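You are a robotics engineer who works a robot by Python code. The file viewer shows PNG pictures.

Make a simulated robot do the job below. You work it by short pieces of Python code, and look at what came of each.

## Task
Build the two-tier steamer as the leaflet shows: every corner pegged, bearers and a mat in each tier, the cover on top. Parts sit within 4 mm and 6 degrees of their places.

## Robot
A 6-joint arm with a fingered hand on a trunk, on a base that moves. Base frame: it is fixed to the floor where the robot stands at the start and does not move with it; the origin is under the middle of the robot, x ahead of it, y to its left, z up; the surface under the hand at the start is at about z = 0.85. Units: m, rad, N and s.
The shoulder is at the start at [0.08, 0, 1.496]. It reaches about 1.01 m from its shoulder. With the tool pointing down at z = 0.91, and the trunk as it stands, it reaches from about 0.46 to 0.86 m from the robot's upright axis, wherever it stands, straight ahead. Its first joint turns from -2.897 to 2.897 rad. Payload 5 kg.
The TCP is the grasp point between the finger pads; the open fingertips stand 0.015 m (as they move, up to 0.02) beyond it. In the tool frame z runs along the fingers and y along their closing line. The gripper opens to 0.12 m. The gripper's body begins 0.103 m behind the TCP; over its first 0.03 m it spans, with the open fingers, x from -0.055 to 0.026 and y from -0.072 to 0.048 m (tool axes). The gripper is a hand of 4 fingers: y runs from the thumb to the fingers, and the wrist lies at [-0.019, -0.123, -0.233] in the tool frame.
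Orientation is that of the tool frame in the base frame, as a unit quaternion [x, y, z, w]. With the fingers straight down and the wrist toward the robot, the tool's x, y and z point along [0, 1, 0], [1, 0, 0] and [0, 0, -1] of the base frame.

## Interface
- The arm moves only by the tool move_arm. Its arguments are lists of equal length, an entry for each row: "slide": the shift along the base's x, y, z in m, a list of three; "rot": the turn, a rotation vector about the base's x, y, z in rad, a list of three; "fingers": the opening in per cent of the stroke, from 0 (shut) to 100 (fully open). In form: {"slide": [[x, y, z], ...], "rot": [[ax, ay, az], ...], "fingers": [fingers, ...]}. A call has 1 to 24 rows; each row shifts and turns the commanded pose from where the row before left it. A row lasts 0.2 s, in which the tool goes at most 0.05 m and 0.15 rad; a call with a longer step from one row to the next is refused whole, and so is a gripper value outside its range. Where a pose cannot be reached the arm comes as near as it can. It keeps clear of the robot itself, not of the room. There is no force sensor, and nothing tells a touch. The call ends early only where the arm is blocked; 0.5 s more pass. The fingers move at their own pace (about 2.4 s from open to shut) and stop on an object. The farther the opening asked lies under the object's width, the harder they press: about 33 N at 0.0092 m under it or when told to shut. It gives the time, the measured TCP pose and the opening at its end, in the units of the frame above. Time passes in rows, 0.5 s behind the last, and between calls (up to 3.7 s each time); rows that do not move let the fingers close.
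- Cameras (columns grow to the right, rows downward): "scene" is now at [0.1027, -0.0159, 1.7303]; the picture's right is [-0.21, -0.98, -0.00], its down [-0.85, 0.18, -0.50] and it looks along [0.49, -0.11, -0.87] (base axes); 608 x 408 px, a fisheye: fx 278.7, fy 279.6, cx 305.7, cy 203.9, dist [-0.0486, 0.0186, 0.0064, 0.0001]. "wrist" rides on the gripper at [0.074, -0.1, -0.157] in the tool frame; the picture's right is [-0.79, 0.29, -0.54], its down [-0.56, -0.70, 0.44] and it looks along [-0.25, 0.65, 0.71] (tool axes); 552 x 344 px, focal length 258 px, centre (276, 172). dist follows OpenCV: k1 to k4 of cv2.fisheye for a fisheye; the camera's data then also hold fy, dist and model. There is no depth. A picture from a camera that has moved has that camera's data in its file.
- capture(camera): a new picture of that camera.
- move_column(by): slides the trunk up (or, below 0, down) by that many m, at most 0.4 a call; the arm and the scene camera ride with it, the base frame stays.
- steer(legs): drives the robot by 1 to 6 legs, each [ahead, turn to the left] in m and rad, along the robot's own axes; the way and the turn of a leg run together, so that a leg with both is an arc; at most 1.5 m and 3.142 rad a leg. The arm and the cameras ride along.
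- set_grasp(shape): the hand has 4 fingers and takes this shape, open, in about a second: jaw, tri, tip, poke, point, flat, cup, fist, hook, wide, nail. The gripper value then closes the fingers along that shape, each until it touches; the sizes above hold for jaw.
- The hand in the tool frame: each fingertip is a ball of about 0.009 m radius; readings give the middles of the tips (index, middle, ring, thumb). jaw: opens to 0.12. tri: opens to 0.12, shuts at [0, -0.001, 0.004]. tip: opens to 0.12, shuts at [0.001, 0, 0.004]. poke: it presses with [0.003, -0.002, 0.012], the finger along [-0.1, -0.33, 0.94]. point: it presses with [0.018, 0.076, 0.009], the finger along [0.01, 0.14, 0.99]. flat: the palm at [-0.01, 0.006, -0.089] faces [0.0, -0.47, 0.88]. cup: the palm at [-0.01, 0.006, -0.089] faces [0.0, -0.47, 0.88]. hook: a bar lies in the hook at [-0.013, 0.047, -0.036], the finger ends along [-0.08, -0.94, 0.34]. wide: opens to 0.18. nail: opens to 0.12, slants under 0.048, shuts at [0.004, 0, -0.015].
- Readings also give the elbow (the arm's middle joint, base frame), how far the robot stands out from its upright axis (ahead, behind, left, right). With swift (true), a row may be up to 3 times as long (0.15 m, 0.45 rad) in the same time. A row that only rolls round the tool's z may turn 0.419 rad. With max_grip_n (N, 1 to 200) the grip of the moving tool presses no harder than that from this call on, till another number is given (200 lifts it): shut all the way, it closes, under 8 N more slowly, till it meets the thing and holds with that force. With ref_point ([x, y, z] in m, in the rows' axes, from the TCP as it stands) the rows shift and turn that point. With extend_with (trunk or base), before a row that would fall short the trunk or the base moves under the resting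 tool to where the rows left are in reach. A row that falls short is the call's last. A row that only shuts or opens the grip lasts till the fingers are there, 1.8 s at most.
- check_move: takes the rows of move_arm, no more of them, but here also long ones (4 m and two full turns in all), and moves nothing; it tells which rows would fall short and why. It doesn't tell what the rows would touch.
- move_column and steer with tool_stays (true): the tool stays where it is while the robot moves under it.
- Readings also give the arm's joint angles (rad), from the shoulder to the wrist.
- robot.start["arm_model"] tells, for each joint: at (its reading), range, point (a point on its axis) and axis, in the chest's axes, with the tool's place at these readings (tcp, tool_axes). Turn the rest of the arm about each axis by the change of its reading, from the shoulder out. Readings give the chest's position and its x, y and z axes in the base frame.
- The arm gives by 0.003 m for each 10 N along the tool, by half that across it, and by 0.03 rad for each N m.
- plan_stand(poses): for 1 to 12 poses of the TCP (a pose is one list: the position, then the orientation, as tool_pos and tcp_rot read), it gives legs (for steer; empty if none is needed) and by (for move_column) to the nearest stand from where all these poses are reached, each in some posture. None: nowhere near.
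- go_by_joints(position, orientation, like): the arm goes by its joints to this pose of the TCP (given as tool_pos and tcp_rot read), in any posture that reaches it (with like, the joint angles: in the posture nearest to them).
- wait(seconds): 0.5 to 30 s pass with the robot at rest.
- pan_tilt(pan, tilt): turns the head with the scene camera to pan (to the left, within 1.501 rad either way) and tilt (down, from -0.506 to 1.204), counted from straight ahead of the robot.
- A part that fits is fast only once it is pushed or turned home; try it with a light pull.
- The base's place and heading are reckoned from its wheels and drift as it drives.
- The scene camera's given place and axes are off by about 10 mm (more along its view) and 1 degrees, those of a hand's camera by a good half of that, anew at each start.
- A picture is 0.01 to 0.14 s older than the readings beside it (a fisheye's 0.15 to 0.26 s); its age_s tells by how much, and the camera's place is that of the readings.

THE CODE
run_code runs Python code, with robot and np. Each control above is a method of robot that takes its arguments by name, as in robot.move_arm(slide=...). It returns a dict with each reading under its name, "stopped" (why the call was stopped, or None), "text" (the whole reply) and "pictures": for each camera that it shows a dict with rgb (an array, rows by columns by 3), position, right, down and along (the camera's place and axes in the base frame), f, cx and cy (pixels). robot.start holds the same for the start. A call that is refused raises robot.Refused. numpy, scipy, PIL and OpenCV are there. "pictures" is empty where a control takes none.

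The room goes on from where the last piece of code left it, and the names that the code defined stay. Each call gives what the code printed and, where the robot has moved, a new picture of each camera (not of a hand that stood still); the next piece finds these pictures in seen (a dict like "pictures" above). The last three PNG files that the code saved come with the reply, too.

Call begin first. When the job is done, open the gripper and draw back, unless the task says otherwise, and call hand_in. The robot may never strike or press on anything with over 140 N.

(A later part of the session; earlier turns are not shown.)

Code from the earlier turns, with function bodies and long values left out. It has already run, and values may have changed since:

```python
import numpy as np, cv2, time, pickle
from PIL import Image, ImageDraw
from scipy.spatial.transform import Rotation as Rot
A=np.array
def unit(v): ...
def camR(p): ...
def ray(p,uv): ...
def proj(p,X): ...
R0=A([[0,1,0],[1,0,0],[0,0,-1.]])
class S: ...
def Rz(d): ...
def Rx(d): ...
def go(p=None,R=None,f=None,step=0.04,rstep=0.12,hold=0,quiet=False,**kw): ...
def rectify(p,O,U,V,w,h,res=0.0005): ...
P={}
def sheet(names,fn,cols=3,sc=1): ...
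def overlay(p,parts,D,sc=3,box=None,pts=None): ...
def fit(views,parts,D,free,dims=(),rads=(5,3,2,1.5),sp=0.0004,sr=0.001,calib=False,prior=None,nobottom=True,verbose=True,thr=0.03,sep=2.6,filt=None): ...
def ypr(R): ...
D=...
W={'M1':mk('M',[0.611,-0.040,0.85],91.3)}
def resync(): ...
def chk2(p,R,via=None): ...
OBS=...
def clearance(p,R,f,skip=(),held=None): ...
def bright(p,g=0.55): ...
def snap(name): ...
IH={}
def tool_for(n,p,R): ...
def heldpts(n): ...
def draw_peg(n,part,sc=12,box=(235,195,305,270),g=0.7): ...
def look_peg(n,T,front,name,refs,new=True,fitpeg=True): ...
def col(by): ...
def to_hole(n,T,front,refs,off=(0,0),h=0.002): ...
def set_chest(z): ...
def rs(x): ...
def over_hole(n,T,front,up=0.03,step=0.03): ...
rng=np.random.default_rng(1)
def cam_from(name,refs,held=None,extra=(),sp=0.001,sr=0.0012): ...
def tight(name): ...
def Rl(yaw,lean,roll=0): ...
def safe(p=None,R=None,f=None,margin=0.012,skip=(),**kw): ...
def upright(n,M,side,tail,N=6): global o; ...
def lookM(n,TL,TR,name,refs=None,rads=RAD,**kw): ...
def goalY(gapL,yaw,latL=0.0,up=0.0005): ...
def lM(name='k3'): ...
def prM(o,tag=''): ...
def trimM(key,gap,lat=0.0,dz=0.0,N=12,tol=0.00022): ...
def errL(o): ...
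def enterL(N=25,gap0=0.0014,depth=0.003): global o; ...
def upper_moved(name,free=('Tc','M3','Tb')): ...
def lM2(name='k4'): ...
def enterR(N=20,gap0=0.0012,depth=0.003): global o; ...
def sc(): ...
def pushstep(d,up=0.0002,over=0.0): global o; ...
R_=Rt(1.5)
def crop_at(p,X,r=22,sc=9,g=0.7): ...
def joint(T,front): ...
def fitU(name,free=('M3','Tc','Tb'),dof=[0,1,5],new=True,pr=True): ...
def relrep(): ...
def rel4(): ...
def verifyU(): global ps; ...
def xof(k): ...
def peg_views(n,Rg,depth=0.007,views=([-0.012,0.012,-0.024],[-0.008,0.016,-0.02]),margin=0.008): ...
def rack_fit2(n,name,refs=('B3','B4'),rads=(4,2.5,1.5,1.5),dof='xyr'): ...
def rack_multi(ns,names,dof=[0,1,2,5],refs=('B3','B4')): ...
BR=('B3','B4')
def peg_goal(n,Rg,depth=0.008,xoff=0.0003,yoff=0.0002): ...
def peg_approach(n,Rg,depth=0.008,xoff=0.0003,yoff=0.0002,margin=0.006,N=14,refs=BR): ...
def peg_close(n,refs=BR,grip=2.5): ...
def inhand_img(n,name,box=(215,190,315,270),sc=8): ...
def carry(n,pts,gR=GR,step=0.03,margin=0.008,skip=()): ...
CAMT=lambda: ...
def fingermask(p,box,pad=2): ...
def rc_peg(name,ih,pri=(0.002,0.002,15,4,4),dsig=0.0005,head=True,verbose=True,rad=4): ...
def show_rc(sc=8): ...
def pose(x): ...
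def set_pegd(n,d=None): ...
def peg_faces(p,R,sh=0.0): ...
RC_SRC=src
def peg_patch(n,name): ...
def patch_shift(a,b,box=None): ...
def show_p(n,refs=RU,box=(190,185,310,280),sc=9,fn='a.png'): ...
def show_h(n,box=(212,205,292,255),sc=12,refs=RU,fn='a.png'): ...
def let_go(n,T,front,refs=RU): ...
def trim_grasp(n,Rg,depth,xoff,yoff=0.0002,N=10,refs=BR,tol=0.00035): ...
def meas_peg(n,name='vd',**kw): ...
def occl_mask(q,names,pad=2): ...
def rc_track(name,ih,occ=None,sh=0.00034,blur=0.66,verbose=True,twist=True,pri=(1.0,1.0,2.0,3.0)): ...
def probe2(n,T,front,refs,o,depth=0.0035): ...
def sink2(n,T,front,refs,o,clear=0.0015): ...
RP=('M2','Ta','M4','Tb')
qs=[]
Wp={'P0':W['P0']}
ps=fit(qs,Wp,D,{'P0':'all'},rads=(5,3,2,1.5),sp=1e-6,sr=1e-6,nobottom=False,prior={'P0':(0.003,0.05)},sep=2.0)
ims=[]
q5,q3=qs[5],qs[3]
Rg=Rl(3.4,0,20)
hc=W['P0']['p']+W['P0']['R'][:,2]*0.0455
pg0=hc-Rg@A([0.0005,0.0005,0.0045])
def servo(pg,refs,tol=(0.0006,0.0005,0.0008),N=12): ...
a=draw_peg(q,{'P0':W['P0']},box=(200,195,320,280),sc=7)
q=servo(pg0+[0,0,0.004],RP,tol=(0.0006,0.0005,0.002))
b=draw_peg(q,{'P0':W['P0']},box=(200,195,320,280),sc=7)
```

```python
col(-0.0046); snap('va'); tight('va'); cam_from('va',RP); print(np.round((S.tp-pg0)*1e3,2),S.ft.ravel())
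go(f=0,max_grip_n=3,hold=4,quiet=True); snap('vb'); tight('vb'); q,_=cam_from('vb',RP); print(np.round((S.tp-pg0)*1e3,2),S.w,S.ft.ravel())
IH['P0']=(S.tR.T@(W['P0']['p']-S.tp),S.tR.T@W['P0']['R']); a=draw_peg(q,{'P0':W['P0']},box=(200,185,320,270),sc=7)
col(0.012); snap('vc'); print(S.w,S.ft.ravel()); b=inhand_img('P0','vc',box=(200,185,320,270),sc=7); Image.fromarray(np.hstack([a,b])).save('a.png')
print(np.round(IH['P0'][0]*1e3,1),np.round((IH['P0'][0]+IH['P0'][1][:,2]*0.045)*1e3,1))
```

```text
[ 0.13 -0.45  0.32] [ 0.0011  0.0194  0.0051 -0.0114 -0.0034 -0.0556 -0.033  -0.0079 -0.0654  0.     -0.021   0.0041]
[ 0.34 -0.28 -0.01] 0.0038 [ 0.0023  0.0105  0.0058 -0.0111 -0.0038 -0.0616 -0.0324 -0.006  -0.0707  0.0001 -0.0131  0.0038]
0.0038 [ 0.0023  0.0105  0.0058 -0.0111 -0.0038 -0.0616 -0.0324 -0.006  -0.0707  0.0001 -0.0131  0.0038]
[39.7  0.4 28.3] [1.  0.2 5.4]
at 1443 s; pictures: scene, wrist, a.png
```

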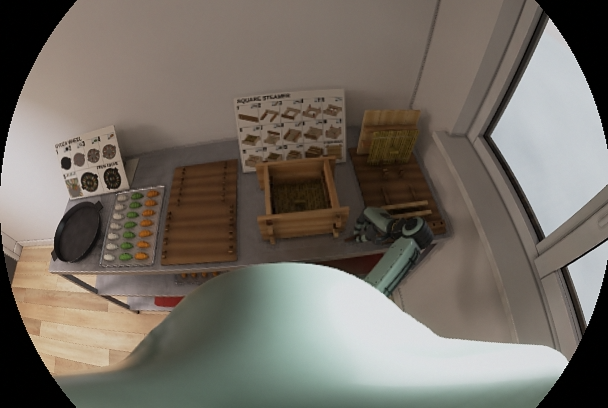

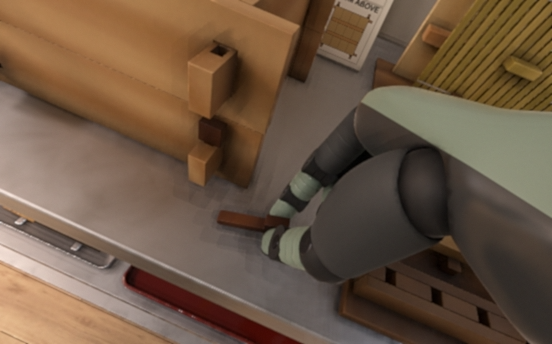

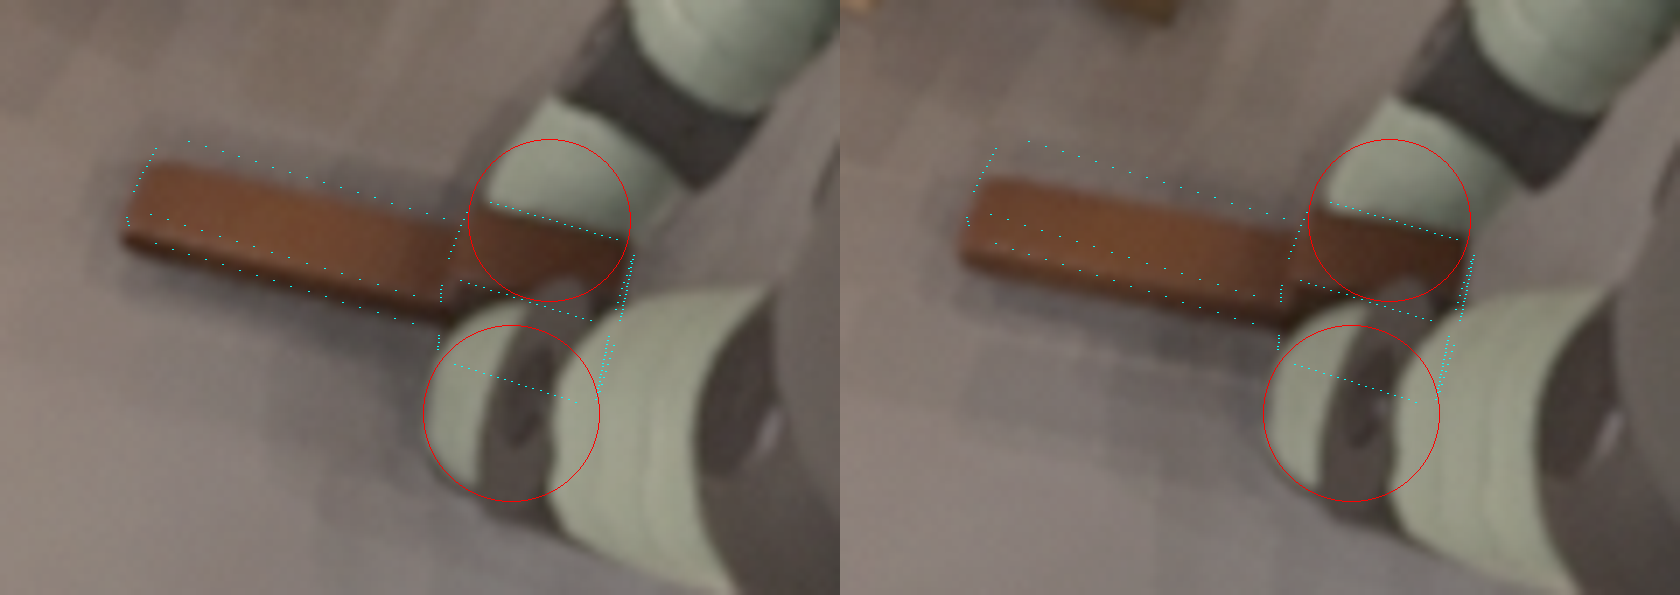

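```python
def hitz(q,uv,z):
    r=ray(q,*uv) if ray.__code__.co_argcount==3 else ray(q,uv); return q['position']+r*(z-q['position'][2])/r[2]
q,_=cam_from('u8',BR); Image.fromarray(bright(q,0.6)['rgb'][70:210,60:220]).resize((1120,980),Image.BICUBIC).save('a.png')
im=rectify(bright(q,0.6),A([0.58,-0.30,0.872]),A([0,-1.,0]),A([-1.,0,0]),0.22,0.22,res=0.00025) if False else None
P['u8c']=q
def rect_top(q,x0,x1,y0,y1,z,res=0.00025):
    xs=np.arange(x1,x0,-res); ys=np.arange(y1,y0,-res); Q=np.stack(list(np.meshgrid(xs,ys,indexing='ij'))+[np.full((len(xs),len(ys)),z)],-1)
    v=(Q-q['position'])@camR(q); U=np.stack([276+258*v[...,0]/v[...,2],172+258*v[...,1]/v[...,2]],-1).astype(np.float32)
    im=Image.fromarray(cv2.remap(bright(q,0.6)['rgb'],U[...,0],U[...,1],cv2.INTER_CUBIC)); d=ImageDraw.Draw(im)
    for x in np.arange(np.ceil(x0*100),x1*100):
        for y in np.arange(np.ceil(y0*100),y1*100):
            u,w=(y1-y/100)/res,(x1-x/100)/res; d.ellipse((u-1,w-1,u+1,w+1),fill=(0,255,255))
            if x%5==0 and y%5==0: d.text((u+3,w),'%d,%d'%(x,y),fill=(255,255,0))
    return im
rect_top(q,0.38,0.62,-0.52,-0.28,0.872).save('a.png')
```

```text
at 1443 s; pictures: a.png
```

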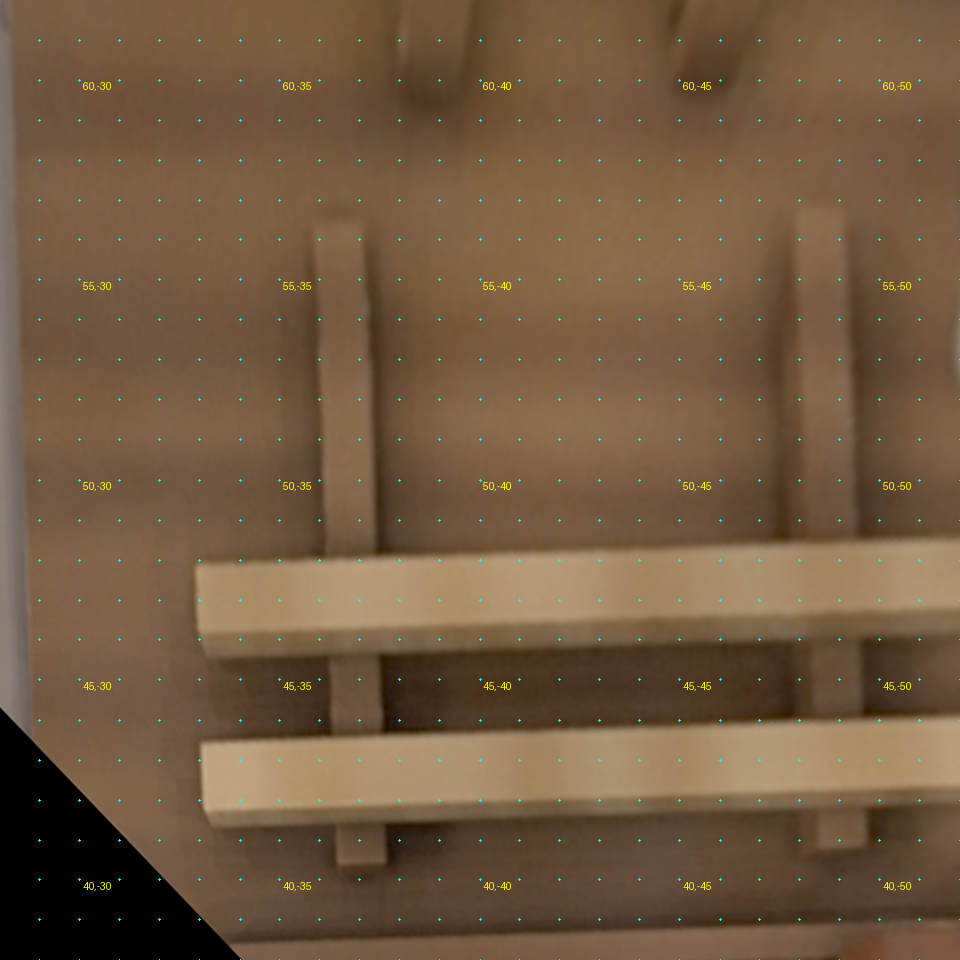

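```python
src=RC_SRC.replace("def rc_peg(","def rc_pegH(").replace("rc_peg.im=","rc_peg.im=")
old=src[src.index("    def pose(x):"):src.index("    def layers(x):")]
new="""    hd=ih[0]+ih[1][:,2]*0.045; ry=unit(hd-CAMT()); e1=unit(np.cross(ry,ih[1][:,2])); e2=np.cross(ry,e1)
    def pose(x):
        R=ih[1]@Rot.from_rotvec(np.radians([x[3],x[4],x[2]])).as_matrix(); h_=hd+(e1*x[0]+e2*x[1])*1e-3; r_=unit(h_-CAMT()); h_=CAMT()+r_*S.hdist
        return h_-R[:,2]*0.045,R
"""
exec(src.replace(old,new))
hd=IH['P0'][0]+IH['P0'][1][:,2]*0.045; S.hdist=np.linalg.norm(hd-CAMT())
def measH(n,name,init=None,pri=(0.002,0.002,8,8,8)):
    ih=init or IH[n]
    for k in range(4): ih=rc_pegH(name,ih,verbose=k==3,pri=pri,rad=5 if k<2 else 4)
    IH[n]=ih; print('   axis in hand: roll %.1f tilt %.1f'%(np.degrees(np.arctan2(-ih[1][0,2],-ih[1][2,2])),np.degrees(np.arcsin(-ih[1][1,2]))),'face normal',np.round(ih[1][:,1],3)); show_rc(); Image.fromarray(inhand_img(n,name,box=(200,185,320,280),sc=9)).save('a.png')
def turn_head(ih,rv):
    hd=ih[0]+ih[1][:,2]*0.045; R=Rot.from_rotvec(np.radians(rv)).as_matrix()@ih[1]; return hd-R[:,2]*0.045,R
col(0.015); snap('vd'); print(S.ft.ravel())
ax=np.cross(-IH['P0'][1][:,2],A([0,-1.,0])); measH('P0','vd',turn_head(IH['P0'],unit(ax)*5.5))
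```

```text
[ 0.0023  0.0105  0.0058 -0.0111 -0.0038 -0.0616 -0.0324 -0.006  -0.0707  0.0001 -0.0131  0.0038]
vd rms 3.65 tip [39.51 -4.82 27.79] depth 47.46 ypr world [-74.9  79.5   4.4] head [0.2 0.8 4.6] blur 0.70 shrink 0.28 sd [0.03 0.03 0.35 0.12 0.18 0.02 0.01]
   axis in hand: roll 59.4 tilt -7.0 face normal [0.124 0.992 0.03 ]
at 1443 s; pictures: scene, wrist, a.png
```

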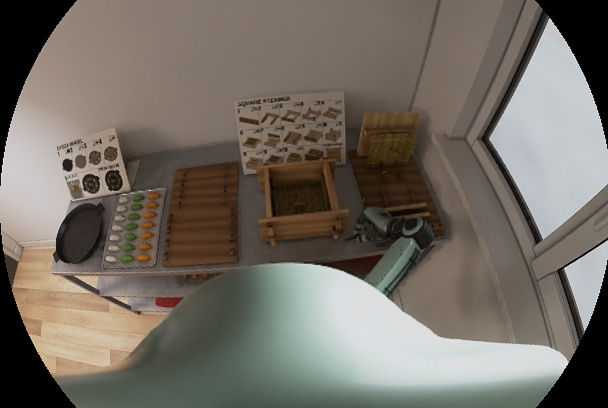

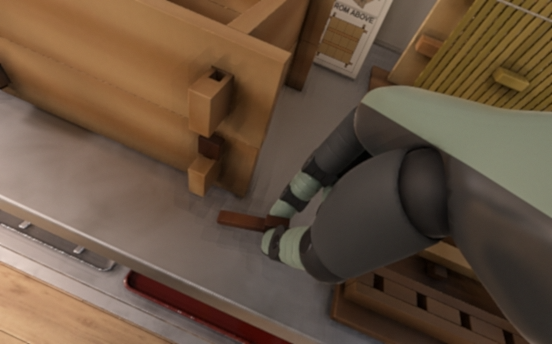

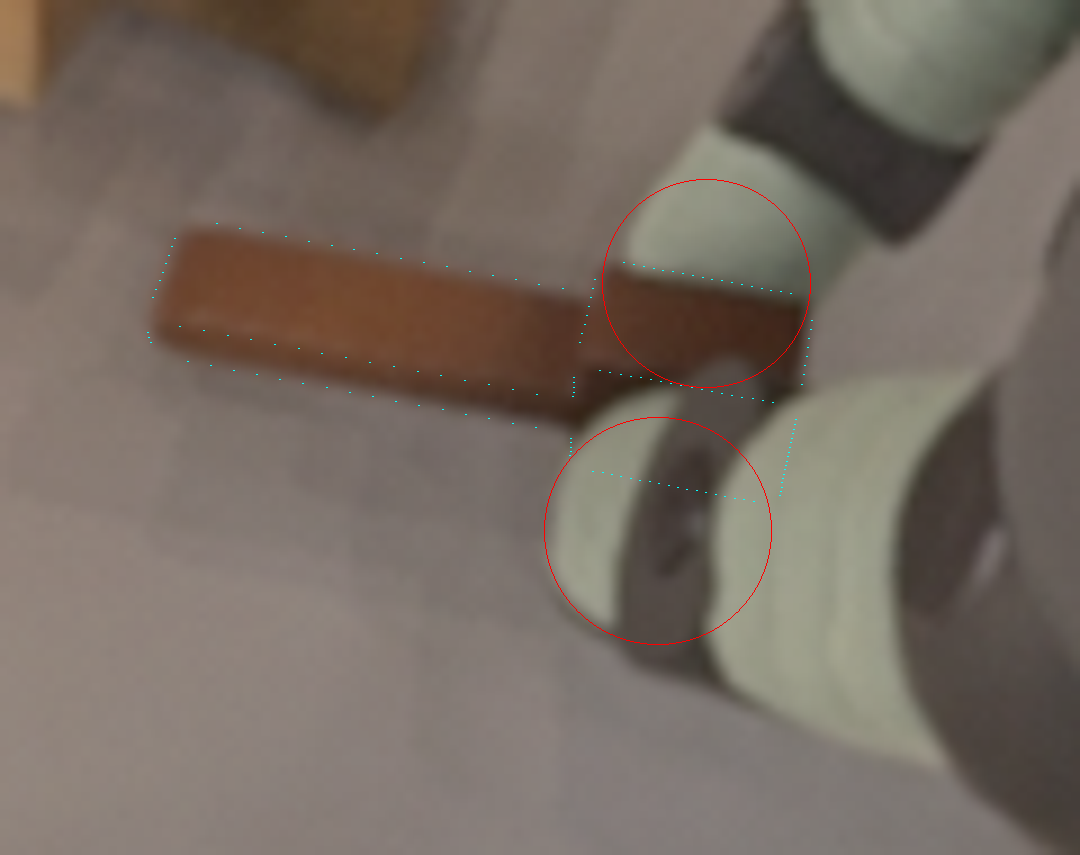

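```python
IH['P0']=(IH['P0'][0],IH['P0'][1]@Rz(180)); S.held=heldpts('P0')
col(0.03)
th0=35; Rp=Rz(1.8)@Rx(th0)@Rz(90); tip0=A([0.52,-0.373-0.0025-0.005,0.867])
tp,tR=tool_for('P0',tip0,Rp); print(tp,np.round(ypr(tR@R0.T),1),chk2(tp+[0,0,0.04],tR),clearance(tp,tR,4,held=S.held)[:2])
safe(A([0.40,-0.29,0.95]),Rl(3,0,8),step=0.02,rstep=0.05,quiet=True,margin=0.004)
safe(tp+[0,-0.005,0.045],tR,step=0.02,rstep=0.05,hold=2,quiet=True,margin=0.004); snap('ve'); tight('ve'); q,Wr=cam_from('ve',BR,held='P0'); print(S.ft.ravel(),np.round(q['dv'][:3]*1e3,1),q['med'],np.round((W['P0']['p']-tip0)*1e3,1))
Image.fromarray(draw_peg(q,Wr,box=(120,150,340,320),sc=5)).save('a.png')
```

```text
[ 0.5198 -0.4051  0.9088] [ -4.   -4.5 -24.3] every row is in reach (np.float64(0.014279270690946921), 'table')
[ 0.0023  0.0105  0.0058 -0.0108 -0.0041 -0.0628 -0.0324 -0.006  -0.0707  0.0006 -0.014   0.0037] [0.3 0.2 0.5] 0.16057103426217195 [ 1.5 -3.6 45.4]
at 1449 s; pictures: scene, wrist, a.png
```

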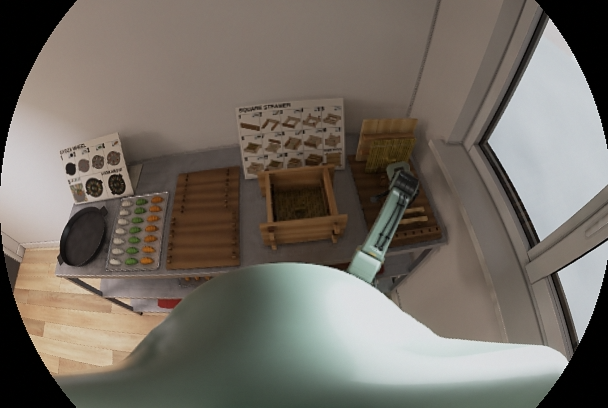

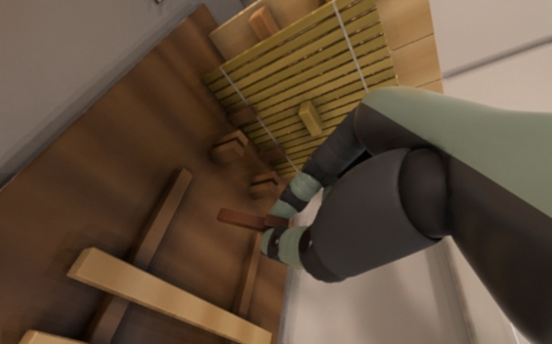

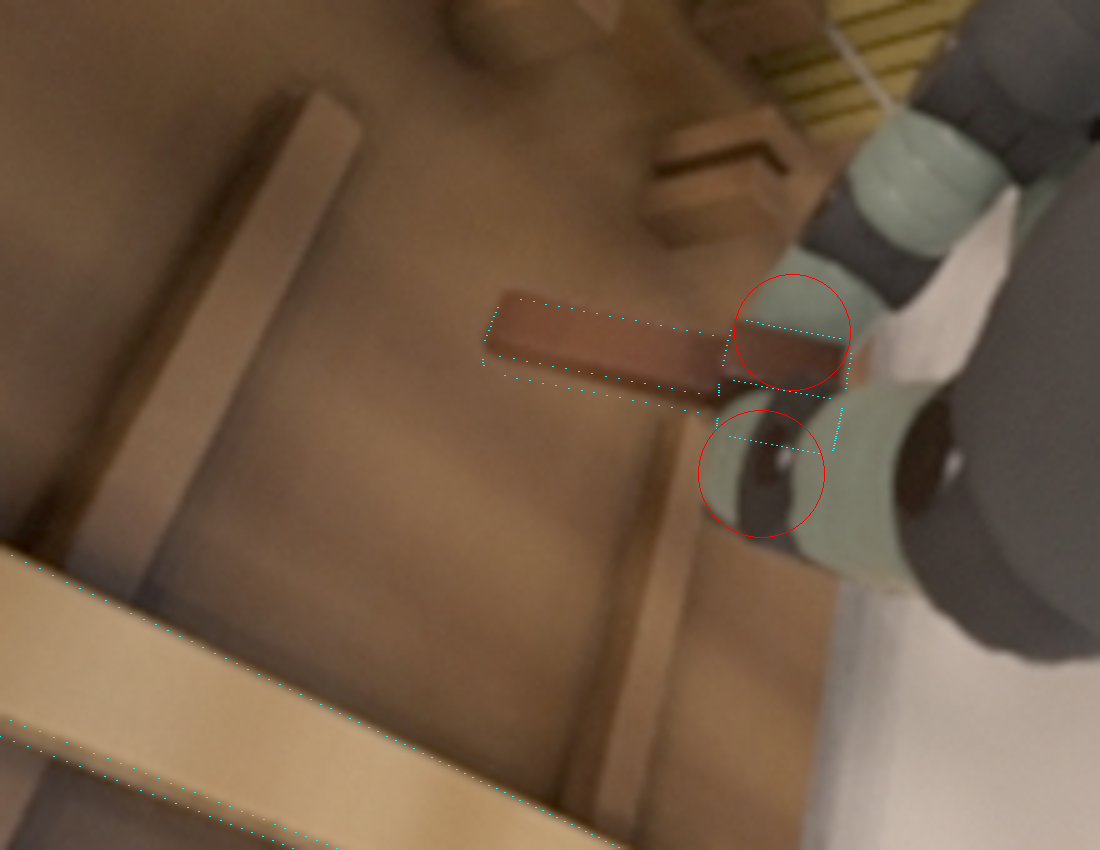

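```python
hd_t=IH['P0'][0]+IH['P0'][1][:,2]*0.045
def head_goal(th,gap=0.0): return A([0.52,-0.373-0.0027*np.cos(np.radians(th))-gap,0.867])+0.045*A([0,-np.sin(np.radians(th)),np.cos(np.radians(th))])
def head_now(name='vp'):
    snap(name); tight(name); q,Wr=cam_from(name,BR,held='P0'); S.pv=q; return S.tp+S.tR@hd_t
def cropP(name): return np.array(Image.fromarray(bright(P[name],0.6)['rgb'][190:270,195:305]).resize((550,400),Image.BICUBIC))
h=head_now(); col(head_goal(35)[2]-h[2]); ims=[]
for th,gap in ((35,0.003),(35,0),(31,0),(27,0),(23,0),(19,0)):
    h=head_now(); go(S.cp+head_goal(th,gap)-h,step=0.0015,hold=1,quiet=True); h=head_now(); print(th,np.round((h-head_goal(th))*1e3,1),S.w,S.ft[[0,3]].ravel()); ims.append(cropP('vp'))
Image.fromarray(np.vstack([np.hstack(ims[:3]),np.hstack(ims[3:])])).save('a.png')
```

```text
35 [-0.8 -3.1 -1. ] 0.003 [ 0.0024  0.0101  0.005   0.0002 -0.014   0.0041]
35 [-0.2  0.3 -0.4] 0.003 [ 0.0024  0.0101  0.005   0.0002 -0.014   0.0041]
31 [ 1.2 -0.7 -1. ] 0.003 [ 0.0024  0.0101  0.005   0.0002 -0.014   0.0041]
27 [-1.   0.2  0.8] 0.002 [ 0.0032  0.0105  0.0053  0.0013 -0.0136  0.0037]
23 [0.3 0.6 0.2] 0.0017 [ 0.0024  0.0122  0.0057  0.0013 -0.0136  0.0037]
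19 [ 0.4 -1.5 -0.3] 0.0017 [ 0.0024  0.0122  0.0057  0.0013 -0.0136  0.0037]
at 1456 s; pictures: scene, wrist, a.png
```

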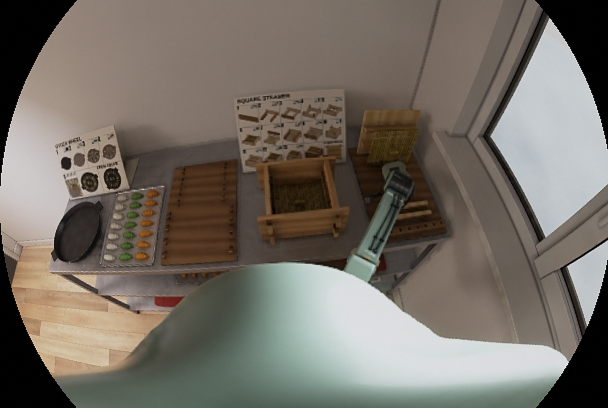

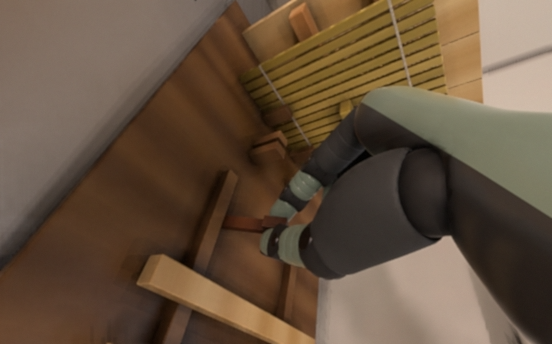

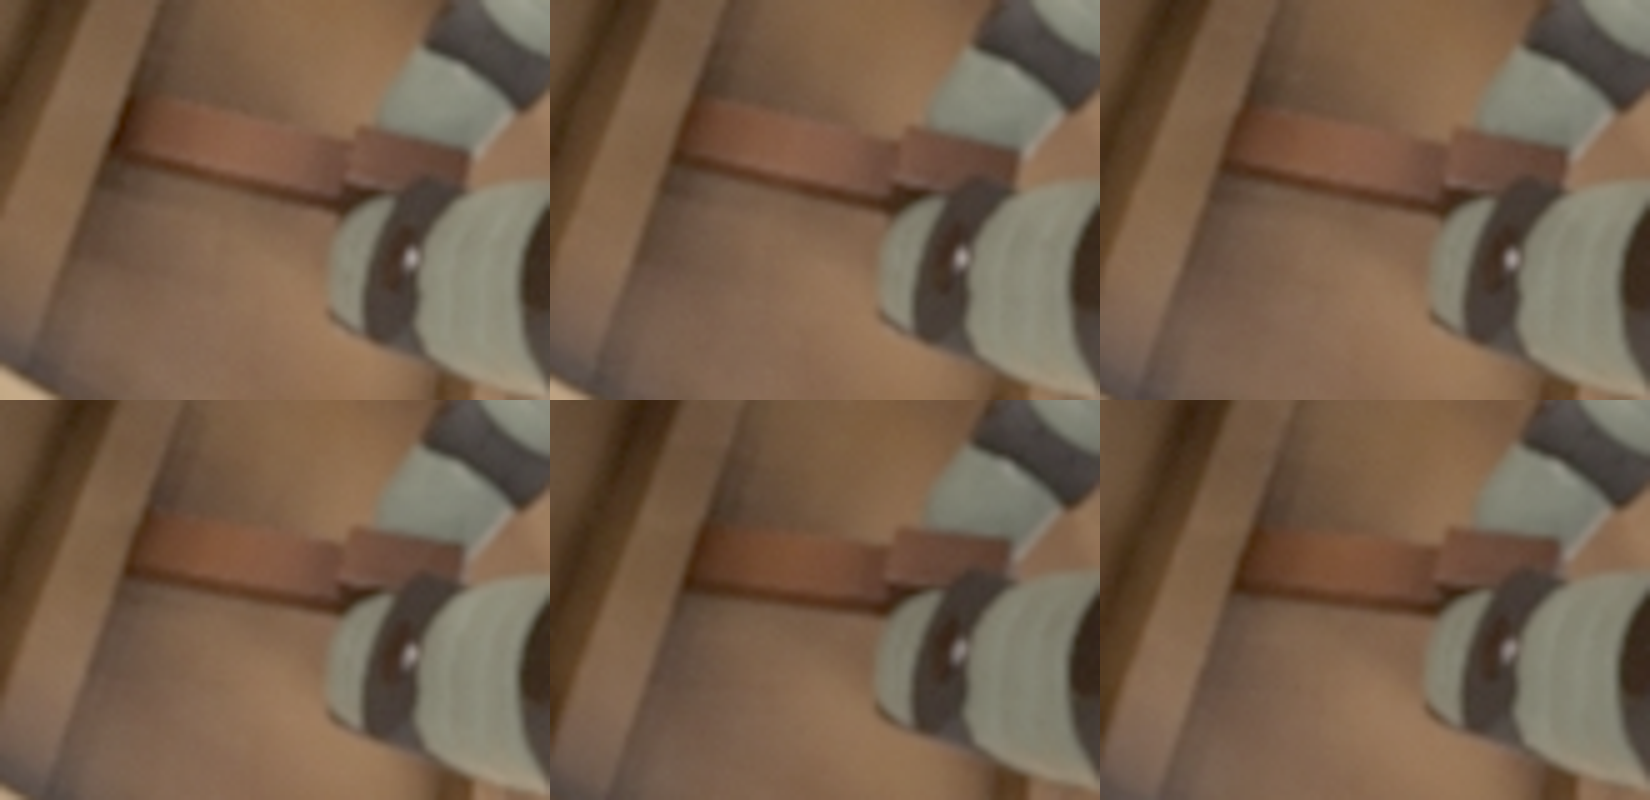

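```python
ims=[]
for th in (15,11,7,4):
    h=head_now(); go(S.cp+head_goal(th)-h,step=0.0015,hold=1,quiet=True); h=head_now(); print(th,np.round((h-head_goal(th))*1e3,1),S.w,S.ft[[0,3]].ravel()); ims.append(cropP('vp'))
th_end=np.degrees(np.arcsin((-0.3757-h[1])/0.045)); print(th_end)
go(S.cp+[0,-0.004,0],step=0.002,hold=1,quiet=True); head_now(); ims.append(cropP('vp')); col(0.025); head_now(); ims.append(cropP('vp')); print(S.w,S.ft[[0,3]].ravel())
Image.fromarray(np.vstack([np.hstack(ims[:3]),np.hstack(ims[3:])])).save('c.png')
ih=turn_head(IH['P0'],IH['P0'][1][:,1]*(35-th_end)); ih_b=turn_head(IH['P0'],-IH['P0'][1][:,1]*(35-th_end)); ih=ih if abs(ih[0][0])<abs(ih_b[0][0]) else ih_b
IH['P0']=ih; Image.fromarray(inhand_img('P0','vp',box=(200,185,320,280),sc=9)).save('a.png')
```

```text
15 [-0.6  0.6  0.8] 0.0017 [ 0.0024  0.0122  0.0057  0.0013 -0.0136  0.0037]
11 [ 1.4  0.5 -0.5] 0.0017 [ 0.0032  0.0117  0.0065  0.0013 -0.0136  0.0037]
7 [-1.   0.4 -0.5] 0.0017 [ 0.0035  0.0117  0.0064  0.0013 -0.0136  0.0037]
4 [ 0.  -0.1  0.7] 0.0017 [ 0.0035  0.0108  0.0064  0.0013 -0.0136  0.0037]
4.074722015917537
0.0022 [ 0.003   0.0119  0.0048  0.0012 -0.0136  0.0045]
at 1461 s; pictures: scene, wrist, c.png, a.png
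```

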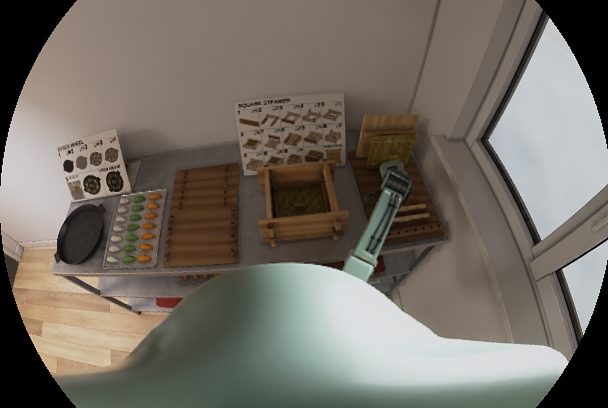

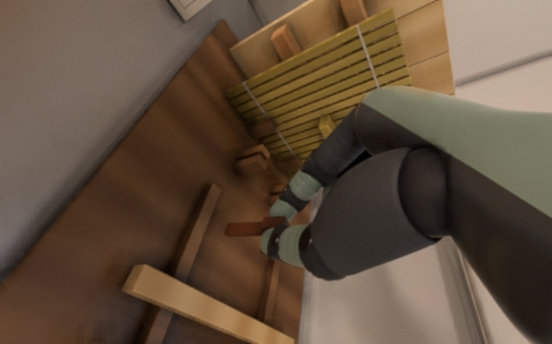

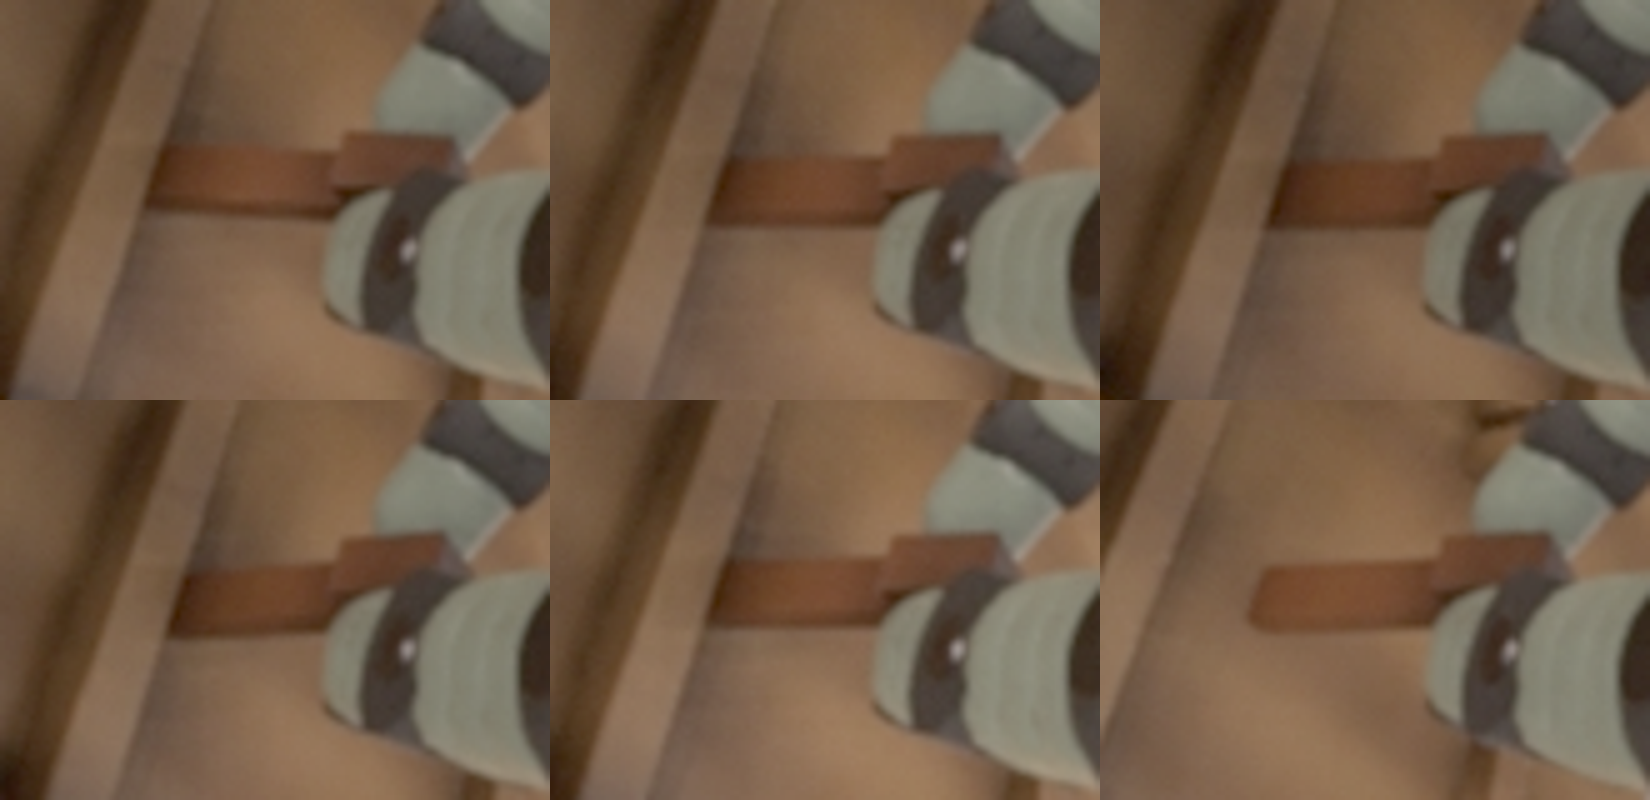

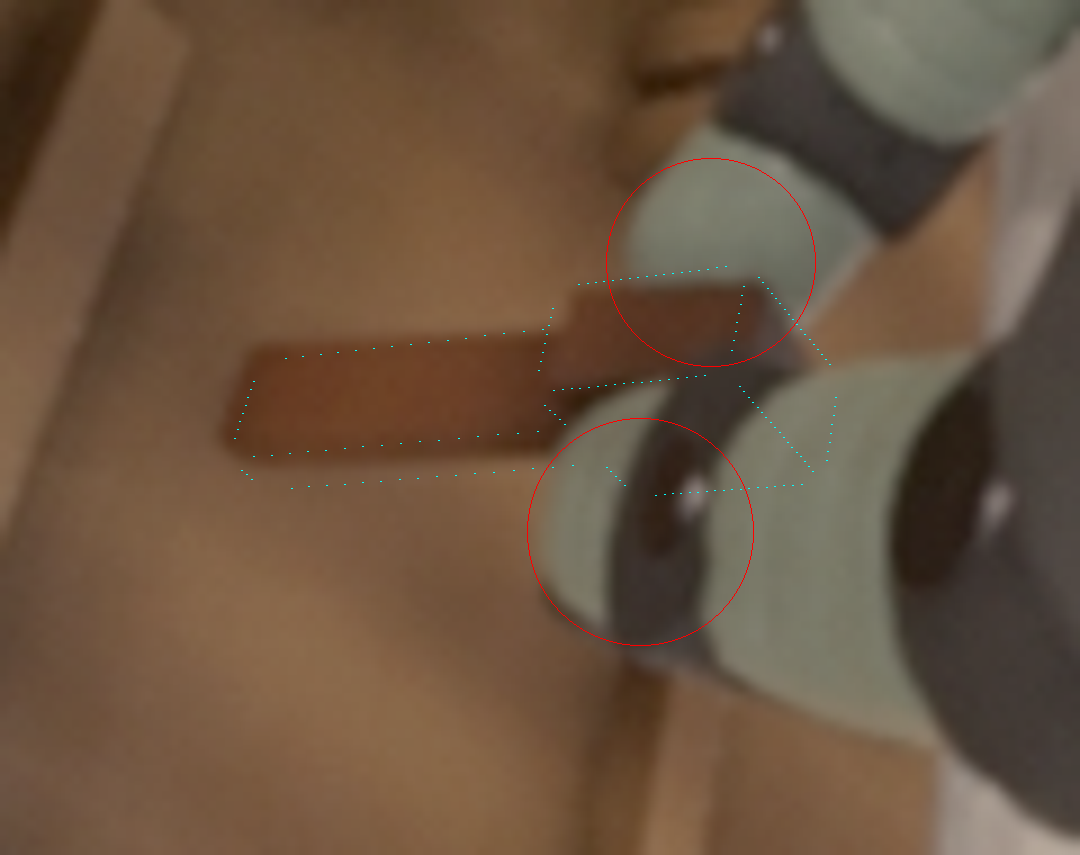

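```python
S.held=heldpts('P0')
safe(A([0.47,-0.43,1.00]),S.cR,step=0.02,hold=2,quiet=True); snap('vd'); print(S.w,S.ft[[0,3]].ravel())
n_=IH['P0'][1][:,1]; a=turn_head(IH['P0'],n_*3); b=turn_head(IH['P0'],-n_*3); measH('P0','vd',a if a[0][0]>b[0][0] else b)
```

```text
0.0025 [ 0.003   0.0119  0.0048  0.0012 -0.0136  0.0045]
vd rms 5.06 tip [24.99 -3.96 42.85] depth 48.15 ypr world [92.2 -8.4  0.3] head [0.4 0.6 4.3] blur 0.64 shrink 0.36 sd [0.05 0.07 0.54 0.18 0.17 0.03 0.02]
   axis in hand: roll 32.6 tilt -5.7 face normal [-0.128 -0.991 -0.035]
at 1462 s; pictures: scene, wrist, a.png
```

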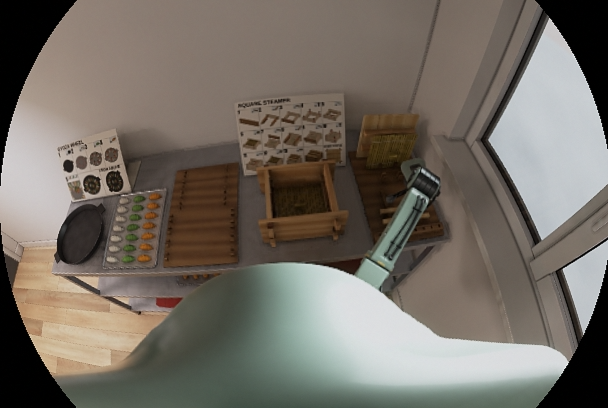

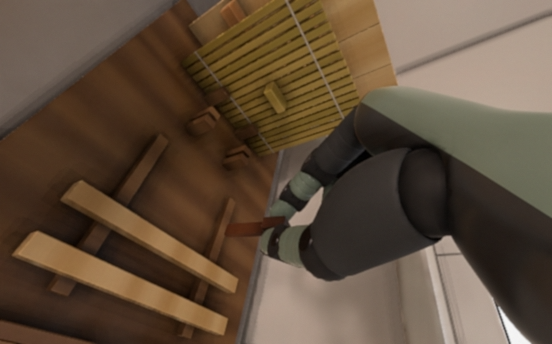

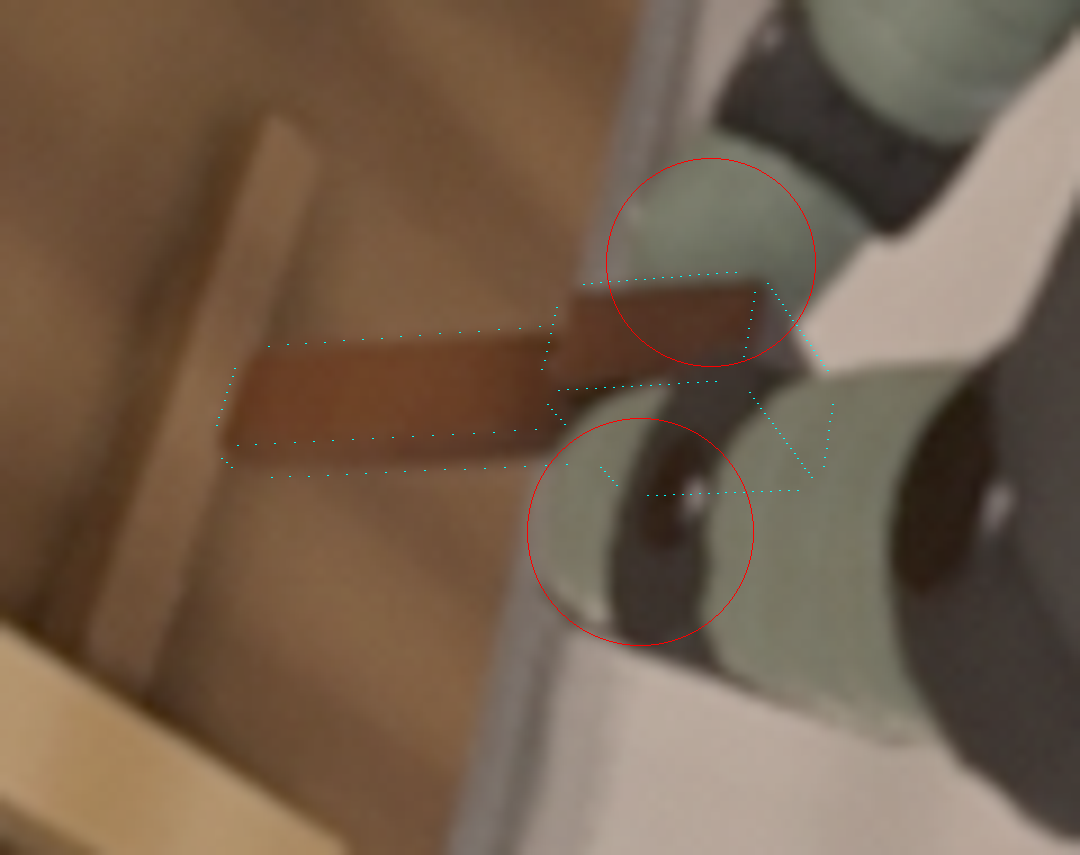

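```python
carry('P0',[[0.44,-0.475,1.0]],step=0.015); go(hold=2,quiet=True); snap('vd'); print(S.w,S.ft[[0,3]].ravel()); measH('P0','vd')
S.dn=-IH['P0'][1][:,2]; S.pegd=IH['P0'][0]@S.dn; ihr=IH['P0']; peg_patch('P0','vd'); rc_track('vd',ihr);
```

```text
0.0025 [ 0.003   0.0119  0.0048  0.0012 -0.0136  0.0045]
vd rms 5.54 tip [25.11 -3.96 42.17] depth 47.74 ypr world [89.3 -1.1  0.2] head [-0.2  0.6  4. ] blur 0.67 shrink 0.41 sd [0.01 0.02 0.22 0.05 0.04 0.01 0.  ]
   axis in hand: roll 33.5 tilt -5.7 face normal [-0.09  -0.994 -0.06 ]
   track vd rms 5.4 n 771 x [ 0.04 -0.16  0.05  2.01] tip [24.94 -3.8  42.31] world d [ 0.15 -0.22 -0.04]
at 1465 s; pictures: scene, wrist, a.png
```

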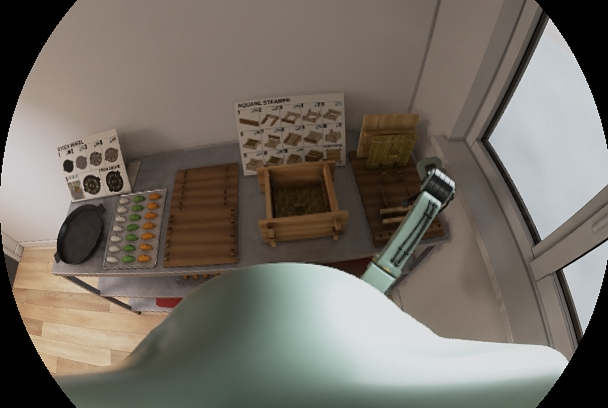

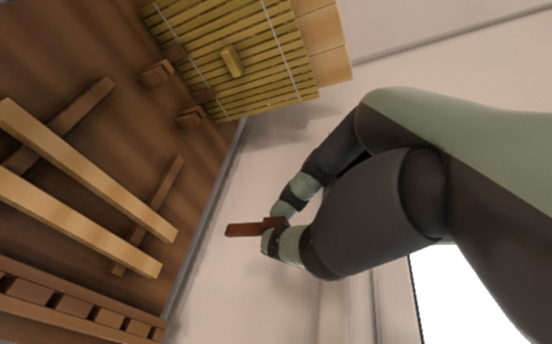

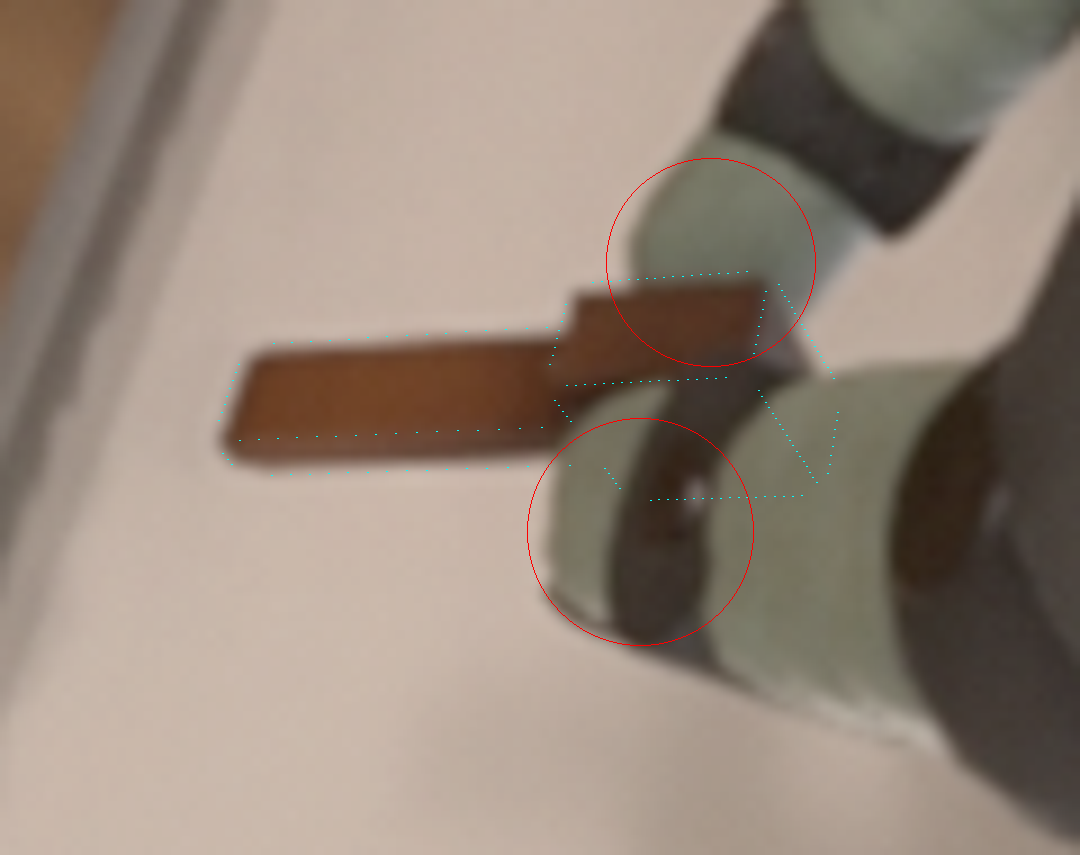

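```python
carry('P0',[[0.43,-0.32,1.02]],step=0.02)
set_chest(1.50); go(hold=2,quiet=True); col(-0.004); resync()
carry('P0',[[0.385,-0.20,1.015]],step=0.02); over_hole('P0','Tb',True,up=0.03,step=0.015)
RF=('M3','M4','Tb','Tc','M2','Ta')
o=look_peg('P0','Tb',True,'th',RF,fitpeg=False); print(S.ft[[0,3]].ravel()); ih=rc_track('th',ihr)
show_h('P0',refs=RF,box=(185,195,295,265),sc=9)
```

```text
chest [-0.119, -0.0004, 1.5007] elbow [0.0308, -0.0441, 1.0996]
t 1468.5 p [ 0.4297 -0.3183  1.067 ] err mm [ 0.6 -0.7 -2.2] rot err deg [-0.03 -0.07 -0.04] w 0.0025
   th med 0.29 dcam [-1.3 -1.  -1.1] | tip-hole [-5.97 -1.2  30.93] along sight [ 18.84 -39.13] ypr [-0.1  0.1 -0.1] n 0 tip in hand [25.1 -4.  42.2] tool-cmd [-1.  -1.3  0.9]
[ 0.003   0.0119  0.0048  0.0012 -0.0136  0.0045]
   track th rms 5.9 n 786 x [-0.01  0.13  0.13  0.43] tip [25.32 -4.   42.03] world d [-0.04  0.25 -0.  ]
at 1473 s; pictures: scene, wrist, a.png
```

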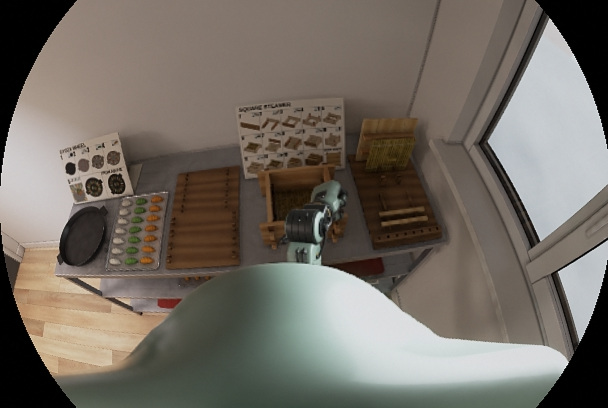

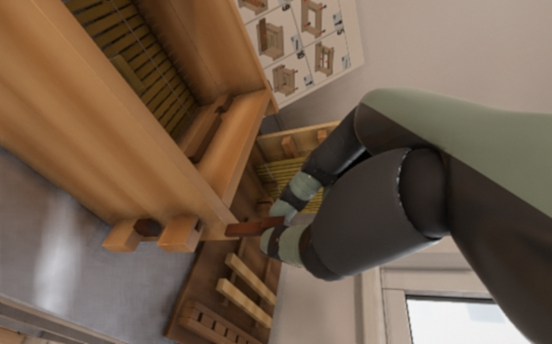

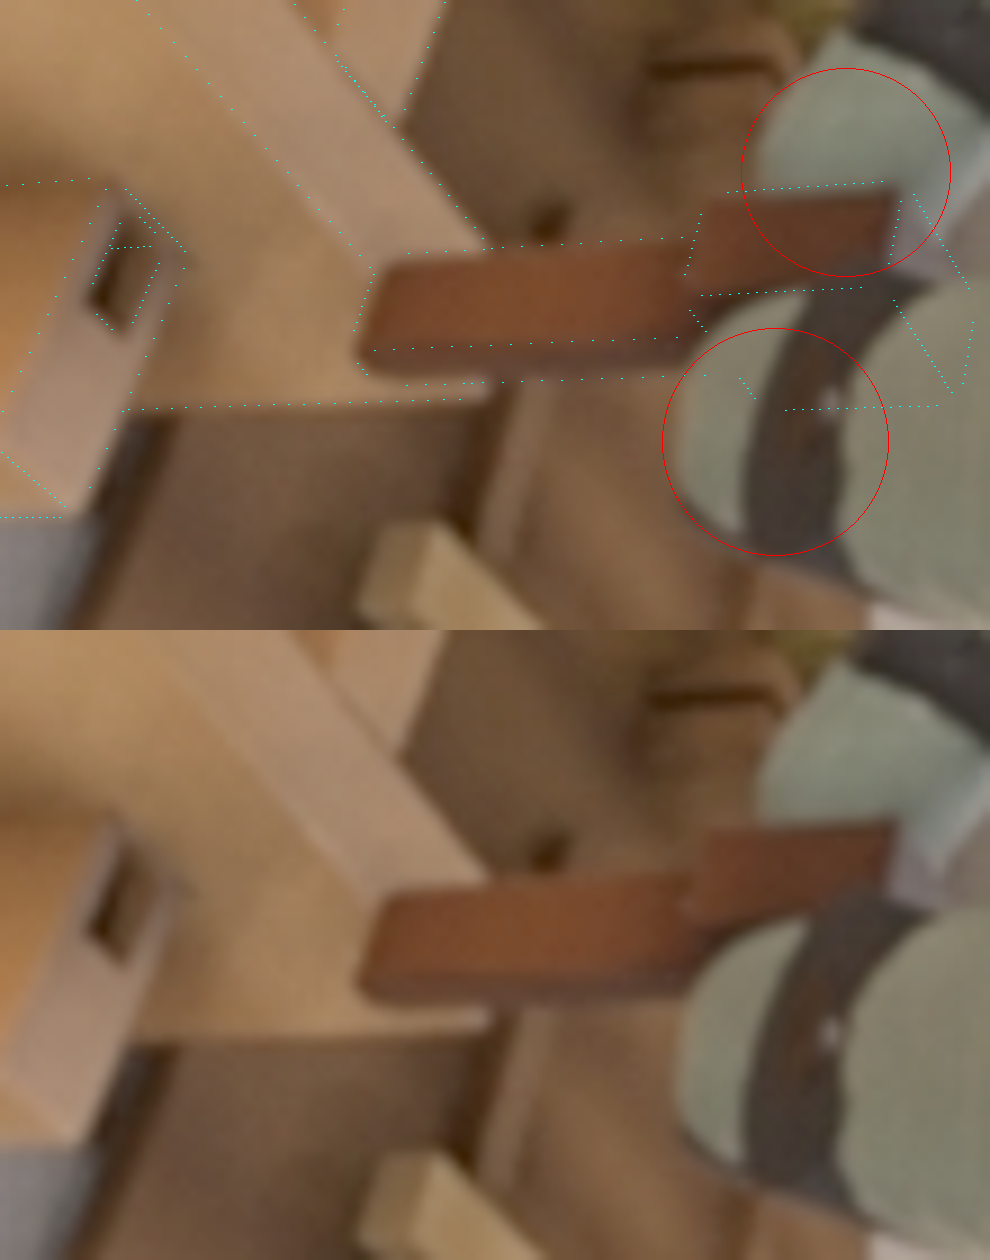

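```python
o=to_hole('P0','Tb',True,RF,off=(-0.0001,0),h=0.0025); print(S.ft[[0,3]].ravel(),patch_shift(P['th'],P['al'])); ih=rc_track('al',ihr)
show_h('P0',refs=RF,box=(205,200,295,260),sc=10,fn='b.png')
if np.linalg.norm(ih[0]-ihr[0])<0.0009:
    ok,o=probe2('P0','Tb',True,RF,o); print(ok,S.ft[[0,3]].ravel()); show_h('P0',refs=RF,box=(205,200,295,260),sc=10)
```

```text
aligned after 4 tip-hole [ 0.15 -0.15  2.61] ypr [0.2 0.  0.3]
[ 0.003   0.0119  0.0048  0.0012 -0.0136  0.0045] [-0.0837 -0.069 ]
   track al rms 4.3 n 881 x [ 0.15  3.83  0.59 -1.74] tip [29.45 -7.46 38.88] world d [-3.5   5.45  0.02]
at 1477 s; pictures: scene, wrist, b.png
```

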